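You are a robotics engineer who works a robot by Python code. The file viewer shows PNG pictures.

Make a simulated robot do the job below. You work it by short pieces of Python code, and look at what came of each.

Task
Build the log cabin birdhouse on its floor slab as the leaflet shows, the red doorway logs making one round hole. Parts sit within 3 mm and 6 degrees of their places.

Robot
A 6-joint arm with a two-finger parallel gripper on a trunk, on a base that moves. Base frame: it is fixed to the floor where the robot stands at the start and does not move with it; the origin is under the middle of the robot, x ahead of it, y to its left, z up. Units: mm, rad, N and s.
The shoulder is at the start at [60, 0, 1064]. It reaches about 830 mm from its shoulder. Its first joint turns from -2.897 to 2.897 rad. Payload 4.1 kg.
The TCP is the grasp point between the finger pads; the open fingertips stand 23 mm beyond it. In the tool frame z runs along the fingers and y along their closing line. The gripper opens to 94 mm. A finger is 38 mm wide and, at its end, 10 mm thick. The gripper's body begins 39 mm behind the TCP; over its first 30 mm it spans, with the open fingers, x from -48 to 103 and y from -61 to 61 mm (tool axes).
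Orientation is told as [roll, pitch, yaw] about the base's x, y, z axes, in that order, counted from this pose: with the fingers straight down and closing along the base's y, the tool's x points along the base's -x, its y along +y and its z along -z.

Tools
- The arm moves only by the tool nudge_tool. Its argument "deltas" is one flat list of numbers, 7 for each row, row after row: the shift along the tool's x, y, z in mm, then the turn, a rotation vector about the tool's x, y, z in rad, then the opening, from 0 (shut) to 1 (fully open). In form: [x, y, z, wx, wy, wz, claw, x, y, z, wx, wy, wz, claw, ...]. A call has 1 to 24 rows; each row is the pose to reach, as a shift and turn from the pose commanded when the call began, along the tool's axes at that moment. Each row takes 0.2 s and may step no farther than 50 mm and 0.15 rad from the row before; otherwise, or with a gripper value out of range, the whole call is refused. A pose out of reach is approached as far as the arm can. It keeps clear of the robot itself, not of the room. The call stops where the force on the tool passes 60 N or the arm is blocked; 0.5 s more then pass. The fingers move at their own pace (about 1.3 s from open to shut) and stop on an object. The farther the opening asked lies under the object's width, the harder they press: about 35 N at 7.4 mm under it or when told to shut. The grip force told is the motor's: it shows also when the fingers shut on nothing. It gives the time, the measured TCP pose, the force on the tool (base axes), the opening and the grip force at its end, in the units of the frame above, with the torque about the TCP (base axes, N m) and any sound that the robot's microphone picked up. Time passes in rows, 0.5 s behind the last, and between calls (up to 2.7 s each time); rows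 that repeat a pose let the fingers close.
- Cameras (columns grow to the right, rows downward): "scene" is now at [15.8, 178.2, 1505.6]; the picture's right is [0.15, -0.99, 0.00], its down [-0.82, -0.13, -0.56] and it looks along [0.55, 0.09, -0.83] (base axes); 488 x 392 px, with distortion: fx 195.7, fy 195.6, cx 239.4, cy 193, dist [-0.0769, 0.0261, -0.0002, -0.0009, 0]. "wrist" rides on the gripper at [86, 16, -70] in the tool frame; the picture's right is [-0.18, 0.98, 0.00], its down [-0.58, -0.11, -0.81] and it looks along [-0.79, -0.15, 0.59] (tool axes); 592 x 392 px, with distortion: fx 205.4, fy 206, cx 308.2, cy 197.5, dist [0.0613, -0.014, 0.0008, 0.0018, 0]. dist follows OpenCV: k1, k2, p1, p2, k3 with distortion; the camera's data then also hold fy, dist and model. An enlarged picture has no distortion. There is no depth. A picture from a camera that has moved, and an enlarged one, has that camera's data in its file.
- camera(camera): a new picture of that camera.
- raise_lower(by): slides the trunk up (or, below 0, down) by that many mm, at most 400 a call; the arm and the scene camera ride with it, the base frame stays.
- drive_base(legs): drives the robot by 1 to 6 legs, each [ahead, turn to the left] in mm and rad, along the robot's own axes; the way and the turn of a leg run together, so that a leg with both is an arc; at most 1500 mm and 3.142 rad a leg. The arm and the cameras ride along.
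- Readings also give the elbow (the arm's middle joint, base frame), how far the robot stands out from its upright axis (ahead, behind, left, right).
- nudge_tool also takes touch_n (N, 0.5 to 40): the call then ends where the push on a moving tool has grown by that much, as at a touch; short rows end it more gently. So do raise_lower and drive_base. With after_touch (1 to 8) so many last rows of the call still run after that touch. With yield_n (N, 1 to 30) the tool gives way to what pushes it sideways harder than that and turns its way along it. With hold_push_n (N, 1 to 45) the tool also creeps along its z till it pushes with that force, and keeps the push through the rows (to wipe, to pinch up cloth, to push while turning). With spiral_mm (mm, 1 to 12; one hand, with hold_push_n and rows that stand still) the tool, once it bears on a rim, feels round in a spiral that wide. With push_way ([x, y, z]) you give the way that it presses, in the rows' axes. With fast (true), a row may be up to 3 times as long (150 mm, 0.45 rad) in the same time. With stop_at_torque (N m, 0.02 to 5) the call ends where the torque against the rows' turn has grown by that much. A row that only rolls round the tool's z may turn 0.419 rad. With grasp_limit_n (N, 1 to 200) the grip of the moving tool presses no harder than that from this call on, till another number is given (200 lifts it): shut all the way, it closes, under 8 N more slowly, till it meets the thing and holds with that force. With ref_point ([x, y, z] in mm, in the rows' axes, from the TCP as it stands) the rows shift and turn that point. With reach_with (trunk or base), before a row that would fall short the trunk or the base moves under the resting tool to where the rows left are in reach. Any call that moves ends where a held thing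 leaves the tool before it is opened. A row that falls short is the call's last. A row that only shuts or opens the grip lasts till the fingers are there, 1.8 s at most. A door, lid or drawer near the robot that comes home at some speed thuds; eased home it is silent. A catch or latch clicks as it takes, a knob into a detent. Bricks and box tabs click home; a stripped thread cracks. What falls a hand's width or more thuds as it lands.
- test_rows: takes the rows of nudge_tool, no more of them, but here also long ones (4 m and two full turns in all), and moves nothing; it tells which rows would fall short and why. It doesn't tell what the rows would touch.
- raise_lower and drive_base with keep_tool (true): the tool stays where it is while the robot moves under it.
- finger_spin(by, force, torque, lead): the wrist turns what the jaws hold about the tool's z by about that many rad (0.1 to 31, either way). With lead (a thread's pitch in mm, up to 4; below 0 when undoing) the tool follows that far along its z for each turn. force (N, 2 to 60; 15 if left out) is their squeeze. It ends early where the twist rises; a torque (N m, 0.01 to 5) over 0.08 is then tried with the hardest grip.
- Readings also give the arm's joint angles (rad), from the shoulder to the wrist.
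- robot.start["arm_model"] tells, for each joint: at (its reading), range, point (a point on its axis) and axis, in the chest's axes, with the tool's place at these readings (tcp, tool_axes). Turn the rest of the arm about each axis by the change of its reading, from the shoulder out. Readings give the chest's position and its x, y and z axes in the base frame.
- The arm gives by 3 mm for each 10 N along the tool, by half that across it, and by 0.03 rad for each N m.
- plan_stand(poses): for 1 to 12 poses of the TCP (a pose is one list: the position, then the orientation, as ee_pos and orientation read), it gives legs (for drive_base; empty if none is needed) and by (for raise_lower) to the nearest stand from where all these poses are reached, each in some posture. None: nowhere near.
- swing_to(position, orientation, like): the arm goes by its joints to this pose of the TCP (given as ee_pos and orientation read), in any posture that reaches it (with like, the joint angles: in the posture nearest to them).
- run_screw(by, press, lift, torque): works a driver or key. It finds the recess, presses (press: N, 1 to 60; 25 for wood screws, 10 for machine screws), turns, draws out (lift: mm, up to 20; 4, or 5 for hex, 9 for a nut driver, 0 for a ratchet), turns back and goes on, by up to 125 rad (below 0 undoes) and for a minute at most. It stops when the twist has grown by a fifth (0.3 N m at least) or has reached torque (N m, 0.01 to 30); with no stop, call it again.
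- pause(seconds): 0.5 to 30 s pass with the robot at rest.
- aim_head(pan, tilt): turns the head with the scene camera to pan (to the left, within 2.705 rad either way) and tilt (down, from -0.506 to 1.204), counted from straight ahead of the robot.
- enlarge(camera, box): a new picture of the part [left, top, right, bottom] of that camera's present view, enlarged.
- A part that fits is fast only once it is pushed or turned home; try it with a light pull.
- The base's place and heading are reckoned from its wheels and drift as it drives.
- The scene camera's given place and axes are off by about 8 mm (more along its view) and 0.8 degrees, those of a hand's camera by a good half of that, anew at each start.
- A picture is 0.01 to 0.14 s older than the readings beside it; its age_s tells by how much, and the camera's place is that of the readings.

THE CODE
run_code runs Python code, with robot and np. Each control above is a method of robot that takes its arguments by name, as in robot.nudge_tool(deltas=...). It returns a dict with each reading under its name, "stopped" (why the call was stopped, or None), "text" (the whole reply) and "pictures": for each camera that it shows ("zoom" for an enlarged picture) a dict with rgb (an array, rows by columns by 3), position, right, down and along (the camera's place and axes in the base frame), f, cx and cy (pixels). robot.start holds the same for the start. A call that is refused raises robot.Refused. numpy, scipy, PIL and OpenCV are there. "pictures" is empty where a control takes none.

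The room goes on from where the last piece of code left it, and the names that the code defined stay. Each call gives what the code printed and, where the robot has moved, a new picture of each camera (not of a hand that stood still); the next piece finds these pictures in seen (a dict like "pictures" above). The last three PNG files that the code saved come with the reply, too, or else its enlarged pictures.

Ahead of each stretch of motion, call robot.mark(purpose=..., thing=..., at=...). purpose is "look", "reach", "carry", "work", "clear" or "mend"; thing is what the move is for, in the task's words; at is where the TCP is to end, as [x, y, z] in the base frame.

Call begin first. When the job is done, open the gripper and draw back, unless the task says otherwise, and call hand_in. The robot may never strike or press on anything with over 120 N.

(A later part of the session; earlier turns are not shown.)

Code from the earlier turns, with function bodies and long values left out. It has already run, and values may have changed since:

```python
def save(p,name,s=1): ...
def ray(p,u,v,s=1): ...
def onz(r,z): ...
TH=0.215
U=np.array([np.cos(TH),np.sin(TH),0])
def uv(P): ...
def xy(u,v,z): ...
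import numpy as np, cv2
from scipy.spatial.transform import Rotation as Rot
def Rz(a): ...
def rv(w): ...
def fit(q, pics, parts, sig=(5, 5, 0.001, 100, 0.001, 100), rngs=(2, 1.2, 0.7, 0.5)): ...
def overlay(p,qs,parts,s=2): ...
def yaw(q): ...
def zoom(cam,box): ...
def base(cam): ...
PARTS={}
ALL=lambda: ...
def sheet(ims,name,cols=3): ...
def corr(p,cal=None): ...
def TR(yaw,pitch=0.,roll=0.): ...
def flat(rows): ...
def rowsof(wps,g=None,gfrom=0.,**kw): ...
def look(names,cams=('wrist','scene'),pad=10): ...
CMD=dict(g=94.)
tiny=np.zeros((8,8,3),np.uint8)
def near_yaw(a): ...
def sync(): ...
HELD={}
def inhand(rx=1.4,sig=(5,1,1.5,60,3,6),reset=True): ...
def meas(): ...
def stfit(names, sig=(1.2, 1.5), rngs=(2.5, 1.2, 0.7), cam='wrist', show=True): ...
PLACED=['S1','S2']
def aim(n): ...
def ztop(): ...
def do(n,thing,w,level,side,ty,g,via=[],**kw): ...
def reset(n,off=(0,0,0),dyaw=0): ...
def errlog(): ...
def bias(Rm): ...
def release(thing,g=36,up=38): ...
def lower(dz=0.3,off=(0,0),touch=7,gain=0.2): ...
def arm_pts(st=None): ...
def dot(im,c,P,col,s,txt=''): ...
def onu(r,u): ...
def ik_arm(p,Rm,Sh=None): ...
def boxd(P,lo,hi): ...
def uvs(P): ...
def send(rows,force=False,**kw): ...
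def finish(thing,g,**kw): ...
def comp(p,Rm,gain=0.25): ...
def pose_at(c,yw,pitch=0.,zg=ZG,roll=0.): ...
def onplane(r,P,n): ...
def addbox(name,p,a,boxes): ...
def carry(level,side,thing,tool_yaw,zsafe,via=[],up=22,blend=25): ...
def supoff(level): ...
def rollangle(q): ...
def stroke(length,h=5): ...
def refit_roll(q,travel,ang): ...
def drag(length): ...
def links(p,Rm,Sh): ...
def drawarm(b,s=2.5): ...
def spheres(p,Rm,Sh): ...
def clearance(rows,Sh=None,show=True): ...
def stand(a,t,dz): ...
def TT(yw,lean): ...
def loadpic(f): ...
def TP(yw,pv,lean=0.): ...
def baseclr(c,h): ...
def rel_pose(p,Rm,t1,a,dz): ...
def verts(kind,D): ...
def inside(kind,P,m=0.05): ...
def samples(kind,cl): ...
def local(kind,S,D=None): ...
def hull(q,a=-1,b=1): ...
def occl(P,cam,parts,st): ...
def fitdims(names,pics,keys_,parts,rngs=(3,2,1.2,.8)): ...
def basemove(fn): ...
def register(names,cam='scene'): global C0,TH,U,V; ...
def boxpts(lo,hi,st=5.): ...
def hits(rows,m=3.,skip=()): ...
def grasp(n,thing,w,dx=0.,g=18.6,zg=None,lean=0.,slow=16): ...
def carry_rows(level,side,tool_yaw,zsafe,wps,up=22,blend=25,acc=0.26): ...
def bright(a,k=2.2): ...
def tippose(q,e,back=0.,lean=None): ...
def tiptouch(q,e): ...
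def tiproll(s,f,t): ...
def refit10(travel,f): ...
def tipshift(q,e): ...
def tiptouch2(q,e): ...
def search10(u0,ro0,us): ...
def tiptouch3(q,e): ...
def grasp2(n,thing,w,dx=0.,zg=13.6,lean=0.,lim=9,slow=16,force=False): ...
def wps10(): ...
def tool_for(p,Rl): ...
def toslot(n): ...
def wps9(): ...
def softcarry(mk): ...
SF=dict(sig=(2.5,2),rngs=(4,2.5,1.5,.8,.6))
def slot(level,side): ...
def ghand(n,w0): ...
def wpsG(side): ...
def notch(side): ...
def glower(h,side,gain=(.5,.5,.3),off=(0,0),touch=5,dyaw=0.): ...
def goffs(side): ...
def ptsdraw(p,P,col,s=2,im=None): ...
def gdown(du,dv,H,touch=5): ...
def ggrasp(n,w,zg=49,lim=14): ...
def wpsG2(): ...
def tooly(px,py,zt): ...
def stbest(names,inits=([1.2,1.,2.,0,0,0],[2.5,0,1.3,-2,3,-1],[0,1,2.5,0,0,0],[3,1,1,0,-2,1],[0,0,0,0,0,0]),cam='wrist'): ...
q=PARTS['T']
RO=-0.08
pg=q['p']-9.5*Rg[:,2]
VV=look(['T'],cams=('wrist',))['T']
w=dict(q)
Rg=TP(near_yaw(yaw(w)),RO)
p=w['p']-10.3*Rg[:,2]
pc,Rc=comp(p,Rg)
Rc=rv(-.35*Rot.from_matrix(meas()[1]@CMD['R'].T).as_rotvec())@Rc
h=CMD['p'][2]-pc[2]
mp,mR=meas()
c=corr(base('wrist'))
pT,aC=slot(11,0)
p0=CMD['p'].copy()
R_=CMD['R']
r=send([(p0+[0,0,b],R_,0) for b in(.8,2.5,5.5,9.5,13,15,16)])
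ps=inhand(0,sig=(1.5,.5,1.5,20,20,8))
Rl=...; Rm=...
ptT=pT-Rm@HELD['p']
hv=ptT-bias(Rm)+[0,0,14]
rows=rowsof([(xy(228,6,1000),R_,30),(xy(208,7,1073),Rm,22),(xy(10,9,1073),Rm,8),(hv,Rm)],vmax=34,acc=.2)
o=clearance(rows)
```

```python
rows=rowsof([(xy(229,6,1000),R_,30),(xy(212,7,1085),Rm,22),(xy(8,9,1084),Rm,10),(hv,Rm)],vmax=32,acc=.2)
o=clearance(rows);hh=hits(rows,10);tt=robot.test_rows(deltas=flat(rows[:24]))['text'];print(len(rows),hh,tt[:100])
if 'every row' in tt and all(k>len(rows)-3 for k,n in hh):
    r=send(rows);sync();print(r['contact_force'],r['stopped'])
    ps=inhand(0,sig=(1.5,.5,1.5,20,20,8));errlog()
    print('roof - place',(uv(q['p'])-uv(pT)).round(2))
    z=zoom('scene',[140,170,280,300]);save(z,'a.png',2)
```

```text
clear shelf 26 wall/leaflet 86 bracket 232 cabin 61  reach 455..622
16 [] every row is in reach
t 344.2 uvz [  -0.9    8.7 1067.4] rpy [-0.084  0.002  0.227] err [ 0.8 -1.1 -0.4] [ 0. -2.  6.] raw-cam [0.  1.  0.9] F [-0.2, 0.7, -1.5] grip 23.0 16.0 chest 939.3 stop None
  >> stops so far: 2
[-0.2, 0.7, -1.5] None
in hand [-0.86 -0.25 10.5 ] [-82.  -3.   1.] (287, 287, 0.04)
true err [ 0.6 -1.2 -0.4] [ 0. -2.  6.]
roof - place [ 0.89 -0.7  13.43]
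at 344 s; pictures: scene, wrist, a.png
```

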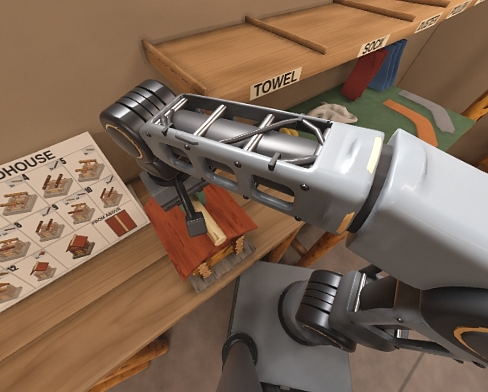

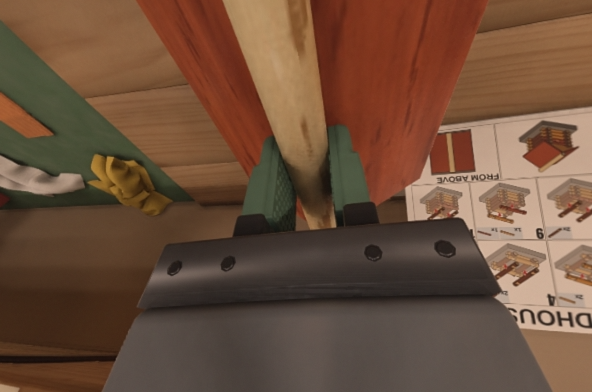

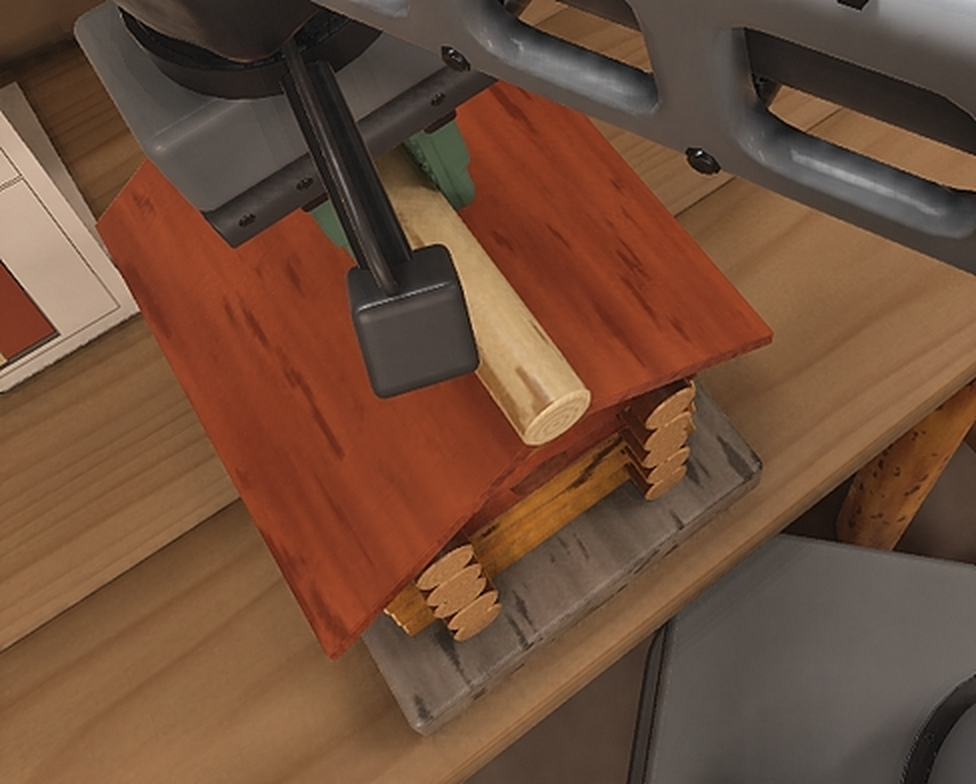

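```python
LOW=['S1','S2','D1','D2','D3','D4','D5','D6','D7','D8','L1','L2','L3','L4']
def roofscene(zsig=3.):
    stfit(LOW,cam='scene',sig=(1.,1.),rngs=(2.5,1.5,.8,.6))
    VS=look(['T'],cams=('scene',))['T'];out=[]
    for zs in(zsig,.05):
        w=dict(PARTS['T']);fit(w,VS,ALL(),sig=(3,3,zs,15,15,15),rngs=(3,2,1.2,.7,.5))
        print('scene: roof - place',(uv(w['p'])-uv(pT)).round(2),'yaw',round(1000*((yaw(w)-aC+np.pi/2)%np.pi-np.pi/2),1),'pitch',round(1000*w['R'][2,0],1),'roll',round(1000*w['R'][2,1],1),w['fit']);out.append(w)
    sheet([overlay(p,[out[0]]+[PARTS[n] for n in LOW],ALL(),1) for p in VS[:2]],'a.png',2);return out
ws=roofscene()
print('hand : roof - place',(uv(q['p'])-uv(pT)).round(2),'yaw',round(1000*((yaw(q)-aC+np.pi/2)%np.pi-np.pi/2),1),round(1000*q['R'][2,0],1),round(1000*q['R'][2,1],1))
g1,g2=PARTS['G1'],PARTS['G2'];print('gables mid - place',(uv((g1['p']+g2['p'])/2)-uv(pT)).round(2),'line yaw',round(1000*(np.arctan2(*(g1['p']-g2['p'])[[1,0]])-aC),1))
```

```text
stop fit scene [ 0.  -0.4 -0.3 -0.   0.3  0.2] 257 0.2 0.46
scene: roof - place [-0.34  0.29 12.99] yaw 7.2 pitch 6.4 roll 2.4 (94, 116, 0.07)
scene: roof - place [-0.47  0.32 13.43] yaw 7.1 pitch 6.9 roll 1.4 (94, 116, 0.07)
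hand : roof - place [ 0.89 -0.7  13.43] yaw 6.4 1.2 -1.4
gables mid - place [ -0.18   0.06 -85.5 ] line yaw 9.6
at 344 s; pictures: a.png
```

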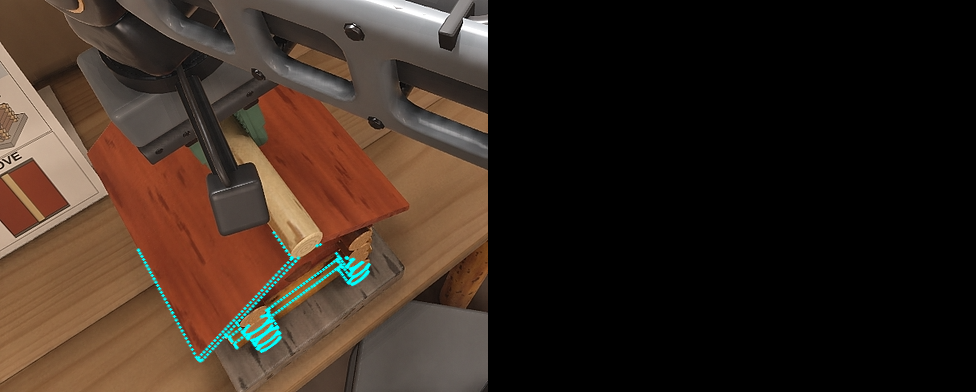

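```python
p0=CMD['p'].copy();R_=CMD['R']
r=send([(p0-[0,0,b],R_,0) for b in(1.5,4,6.8,9.2,11,12.2,13.2,14,14.8,15.6,16.4)],touch_n=3.5);sync()
print(r['contact_force'],r['stopped'])
ps=inhand(0,sig=(1.5,.5,1.5,20,20,8));print('hand : roof - place',(uv(q['p'])-uv(pT)).round(2));ws=roofscene()
```

```text
t 346.7 uvz [  -1.8    8.2 1054.2] rpy [-0.08   0.003  0.226] err [-0.  -1.7  0. ] [3. 0. 6.] raw-cam [ 0.8 -0.7  1.5] F [0.3, -0.5, -1.6] grip 23.0 16.7 chest 939.2 stop stopped in row 10: the force on the tool changed by as much as was asked; the commanded pose now lies on the row's line, as far along as the tool got
  >> 
[0.3, -0.5, -1.6] stopped in row 10: the force on the tool changed by as much as was asked; the commanded pose now lies on the row's line, as far along as the tool got
in hand [-0.87 -0.26 10.52] [-82.  -3.   1.] (286, 286, 0.04)
hand : roof - place [-0.09 -1.13  0.2 ]
stop fit scene [ 0.1 -0.2 -0.2 -0.1  0.3  0.2] 193 0.19 0.46
scene: roof - place [-0.68 -0.4   0.15] yaw 7.1 pitch 11.2 roll 1.9 (97, 112, 0.1)
scene: roof - place [-0.73 -0.41  0.2 ] yaw 7.0 pitch 11.8 roll 1.9 (98, 112, 0.1)
at 347 s; pictures: scene, wrist, a.png
```

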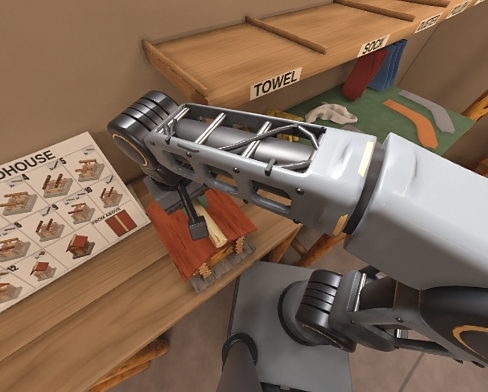

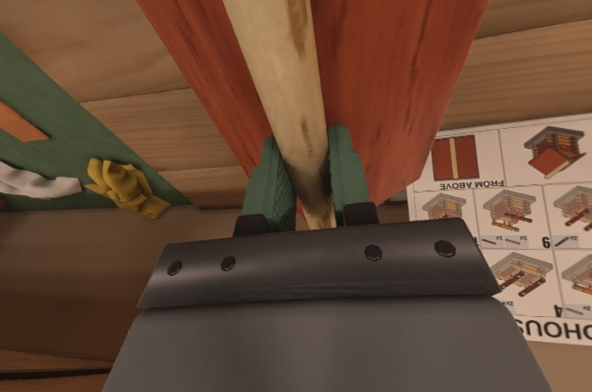

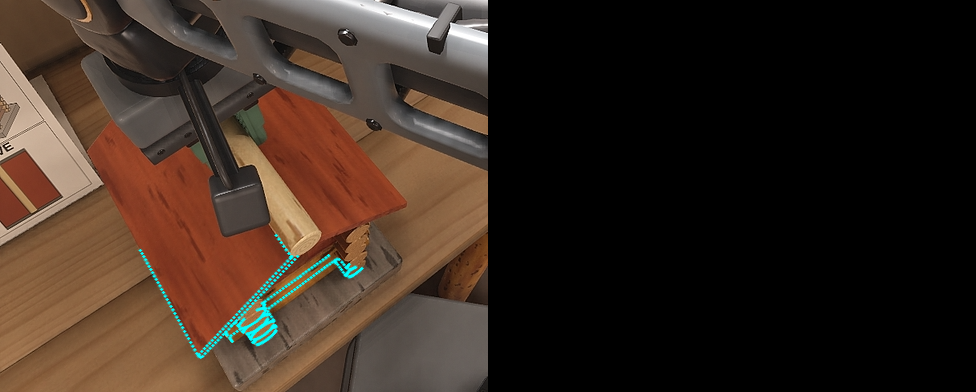

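```python
p0=CMD['p'].copy();R_=CMD['R'];end=xy(-70,-135,1125);Re=TR(TH+.55)
sv=dict(CMD);CMD['g']=42
rr=rowsof([(p0-52*R_[:,2],R_,18),(end,Re)],acc=.33);CMD.update(sv)
rows=[(p0,R_,42)]+[(p_,Rr,42 if p_[2]<p0[2]+40 else 94) for p_,Rr,g_ in rr]
HELD['n']=None;q.update(p=ws[1]['p'].copy(),R=Rz(yaw(ws[1])));q['slot']=(11,0);PLACED.append('T')
o=clearance(rows);hh=hits(rows[3:],2);tt=robot.test_rows(deltas=flat(rows[:24]))['text'];print(len(rows),hh,tt[:100])
print(np.array([np.r_[uv(r_[0]),r_[2]] for r_ in rows]).round(0).T)
if 'every row' in tt and not hh:
    robot.mark(purpose='clear',thing='roof',at=[float(x) for x in end]);r=send(rows);print(r['contact_force'],r['grip_width'],r.get('sound'))
    z=zoom('scene',[140,170,280,300]);save(z,'a.png',2)
```

```text
clear shelf 58 wall/leaflet 319 bracket 187 cabin 161  reach 436..474
9 [] every row is in reach
[[  -1.   -1.   -1.   -9.  -26.  -42.  -57.  -66.  -70.]
 [  10.   11.   13.   -4.  -39.  -75. -106. -126. -135.]
 [1054. 1065. 1088. 1108. 1113. 1117. 1121. 1124. 1125.]
 [  42.   42.   42.   94.   94.   94.   94.   94.   94.]]
t 349.4 uvz [ -70.3 -139.4 1125.6] rpy [ 0.003 -0.007  0.761] err [ 0.6 -4.4  0.6] [ 7. -3.  7.] raw-cam [0.1 0.5 0.1] F [-0.3, -0.5, -0.8] grip 93.7 0.0 chest 939.3 stop None
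  >> stops so far: 2
[-0.3, -0.5, -0.8] 93.7 None
at 349 s; pictures: scene, wrist, a.png
```

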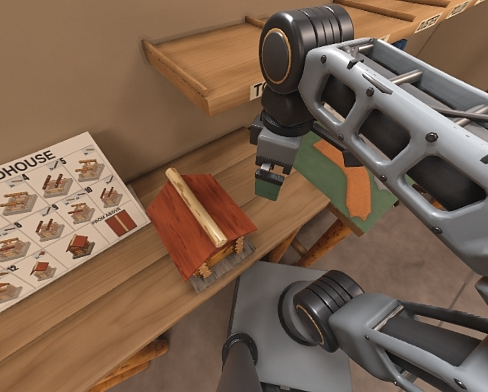

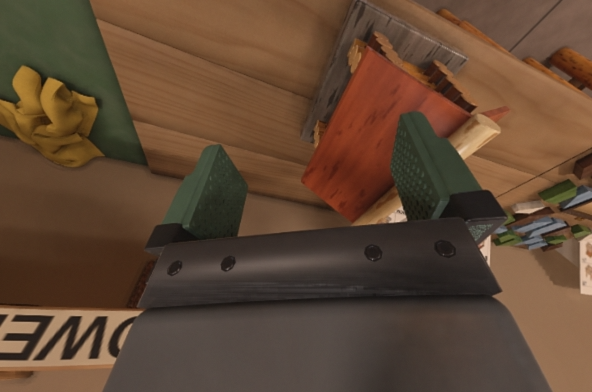

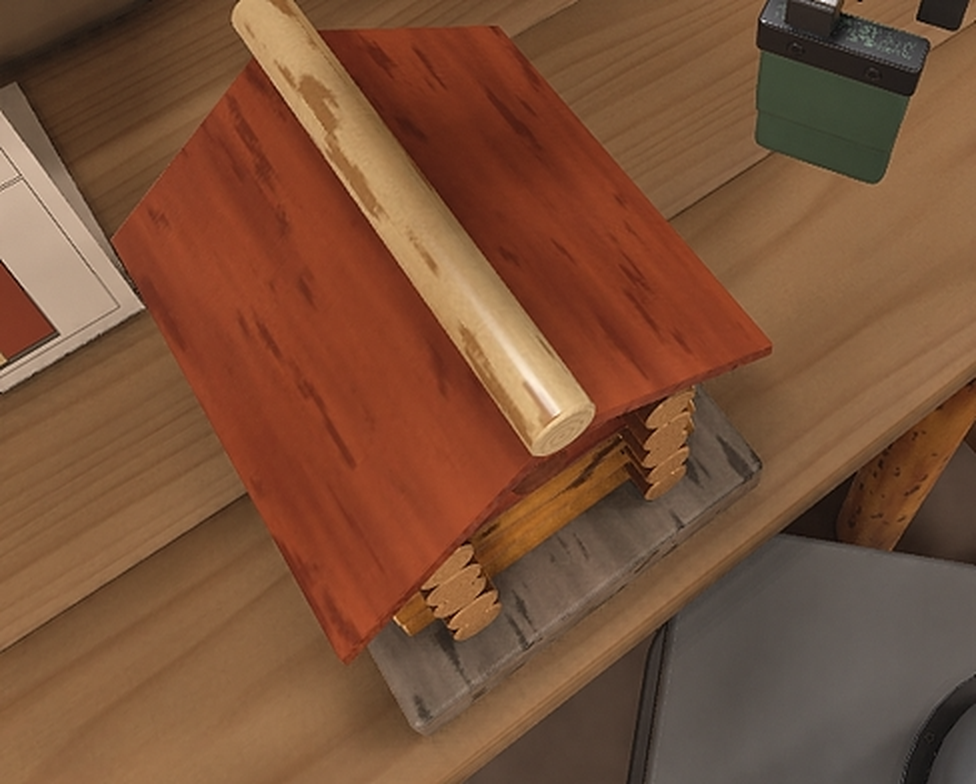

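```python
ws=roofscene()
q.update(p=ws[0]['p'].copy(),R=ws[0]['R'].copy())
stbest(LOW+['D9','D10','L5','L6','R1','R2'],inits=([1.2,1.,1.,0,0,0],[2.5,0,1.3,-2,3,-1],[3,1,0,0,-2,1],[0,0,0,0,0,0],[4,0,-1,0,0,0]))
VV=look(['T'],cams=('wrist','scene'))['T'];w=dict(q);fit(w,VV,ALL(),sig=(3,3,3,20,20,20),rngs=(3,2,1.2,.7,.5))
print('both: roof - place',(uv(w['p'])-uv(pT)).round(2),'yaw',round(1000*((yaw(w)-aC+np.pi/2)%np.pi-np.pi/2),1),'pitch',round(1000*w['R'][2,0],1),'roll',round(1000*w['R'][2,1],1),w['fit'])
sheet([overlay(p,[w]+[PARTS[n] for n in LOW+['D9','D10']],ALL(),1) for p in VV[:4]],'a.png',2)
save(zoom('scene',[0,125,160,315]),'b.png',2)
save(bright(zoom('wrist',[290,0,520,160])['rgb'],1.2),'c.png',2)
```

```text
stop fit scene [ 0.  -0.2 -0.1 -0.   0.3  0.2] 284 0.22 0.47
scene: roof - place [-0.42 -0.78  0.36] yaw 7.1 pitch -0.2 roll -0.7 (487, 502, 0.08)
scene: roof - place [-0.37 -0.79  0.23] yaw 7.1 pitch 0.3 roll -0.7 (486, 502, 0.08)
stop fit wrist [ 1.5 -0.3 -0.3  1.3  1.3  0.6] [280, 431, 435, 431, 415]
both: roof - place [-0.42 -0.73  0.69] yaw 7.4 pitch -1.2 roll -0.7 (829, 890, 0.13)
at 349 s; pictures: a.png, b.png, c.png
```

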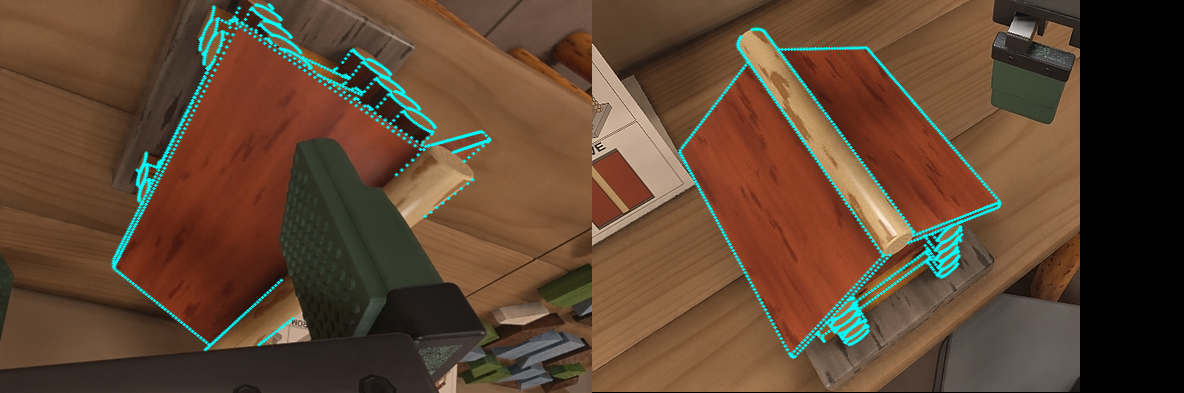

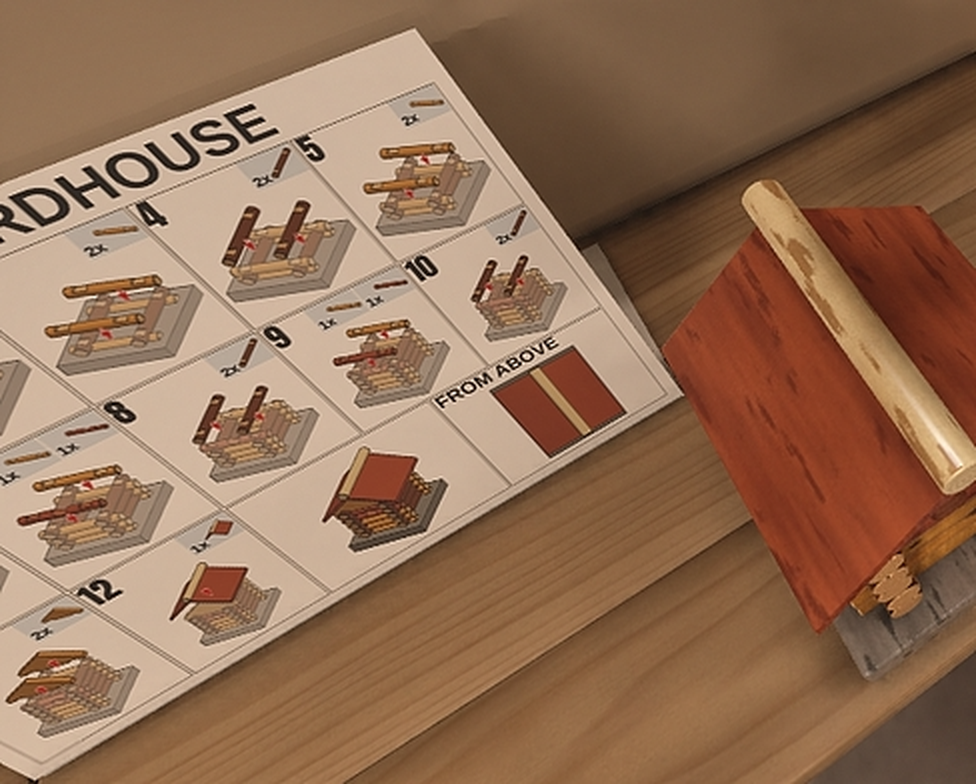

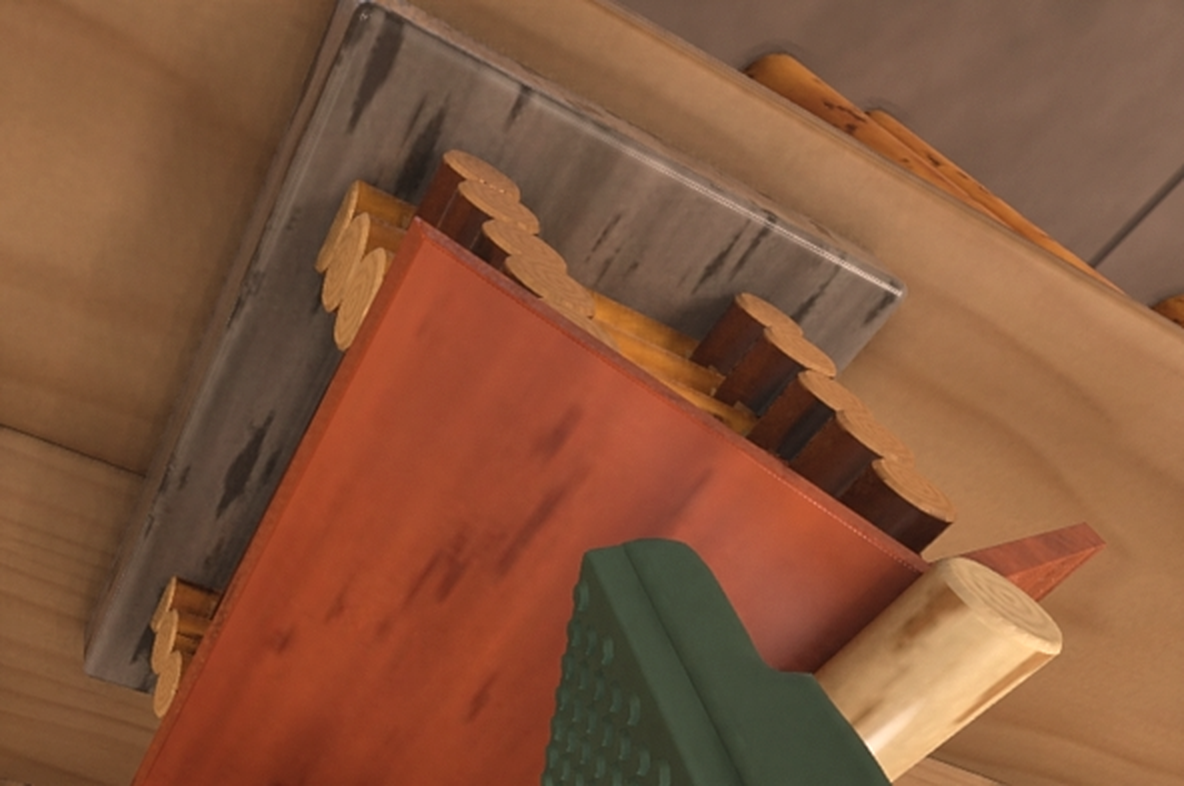

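Request:
hand_in()

```text
Handed in.
```

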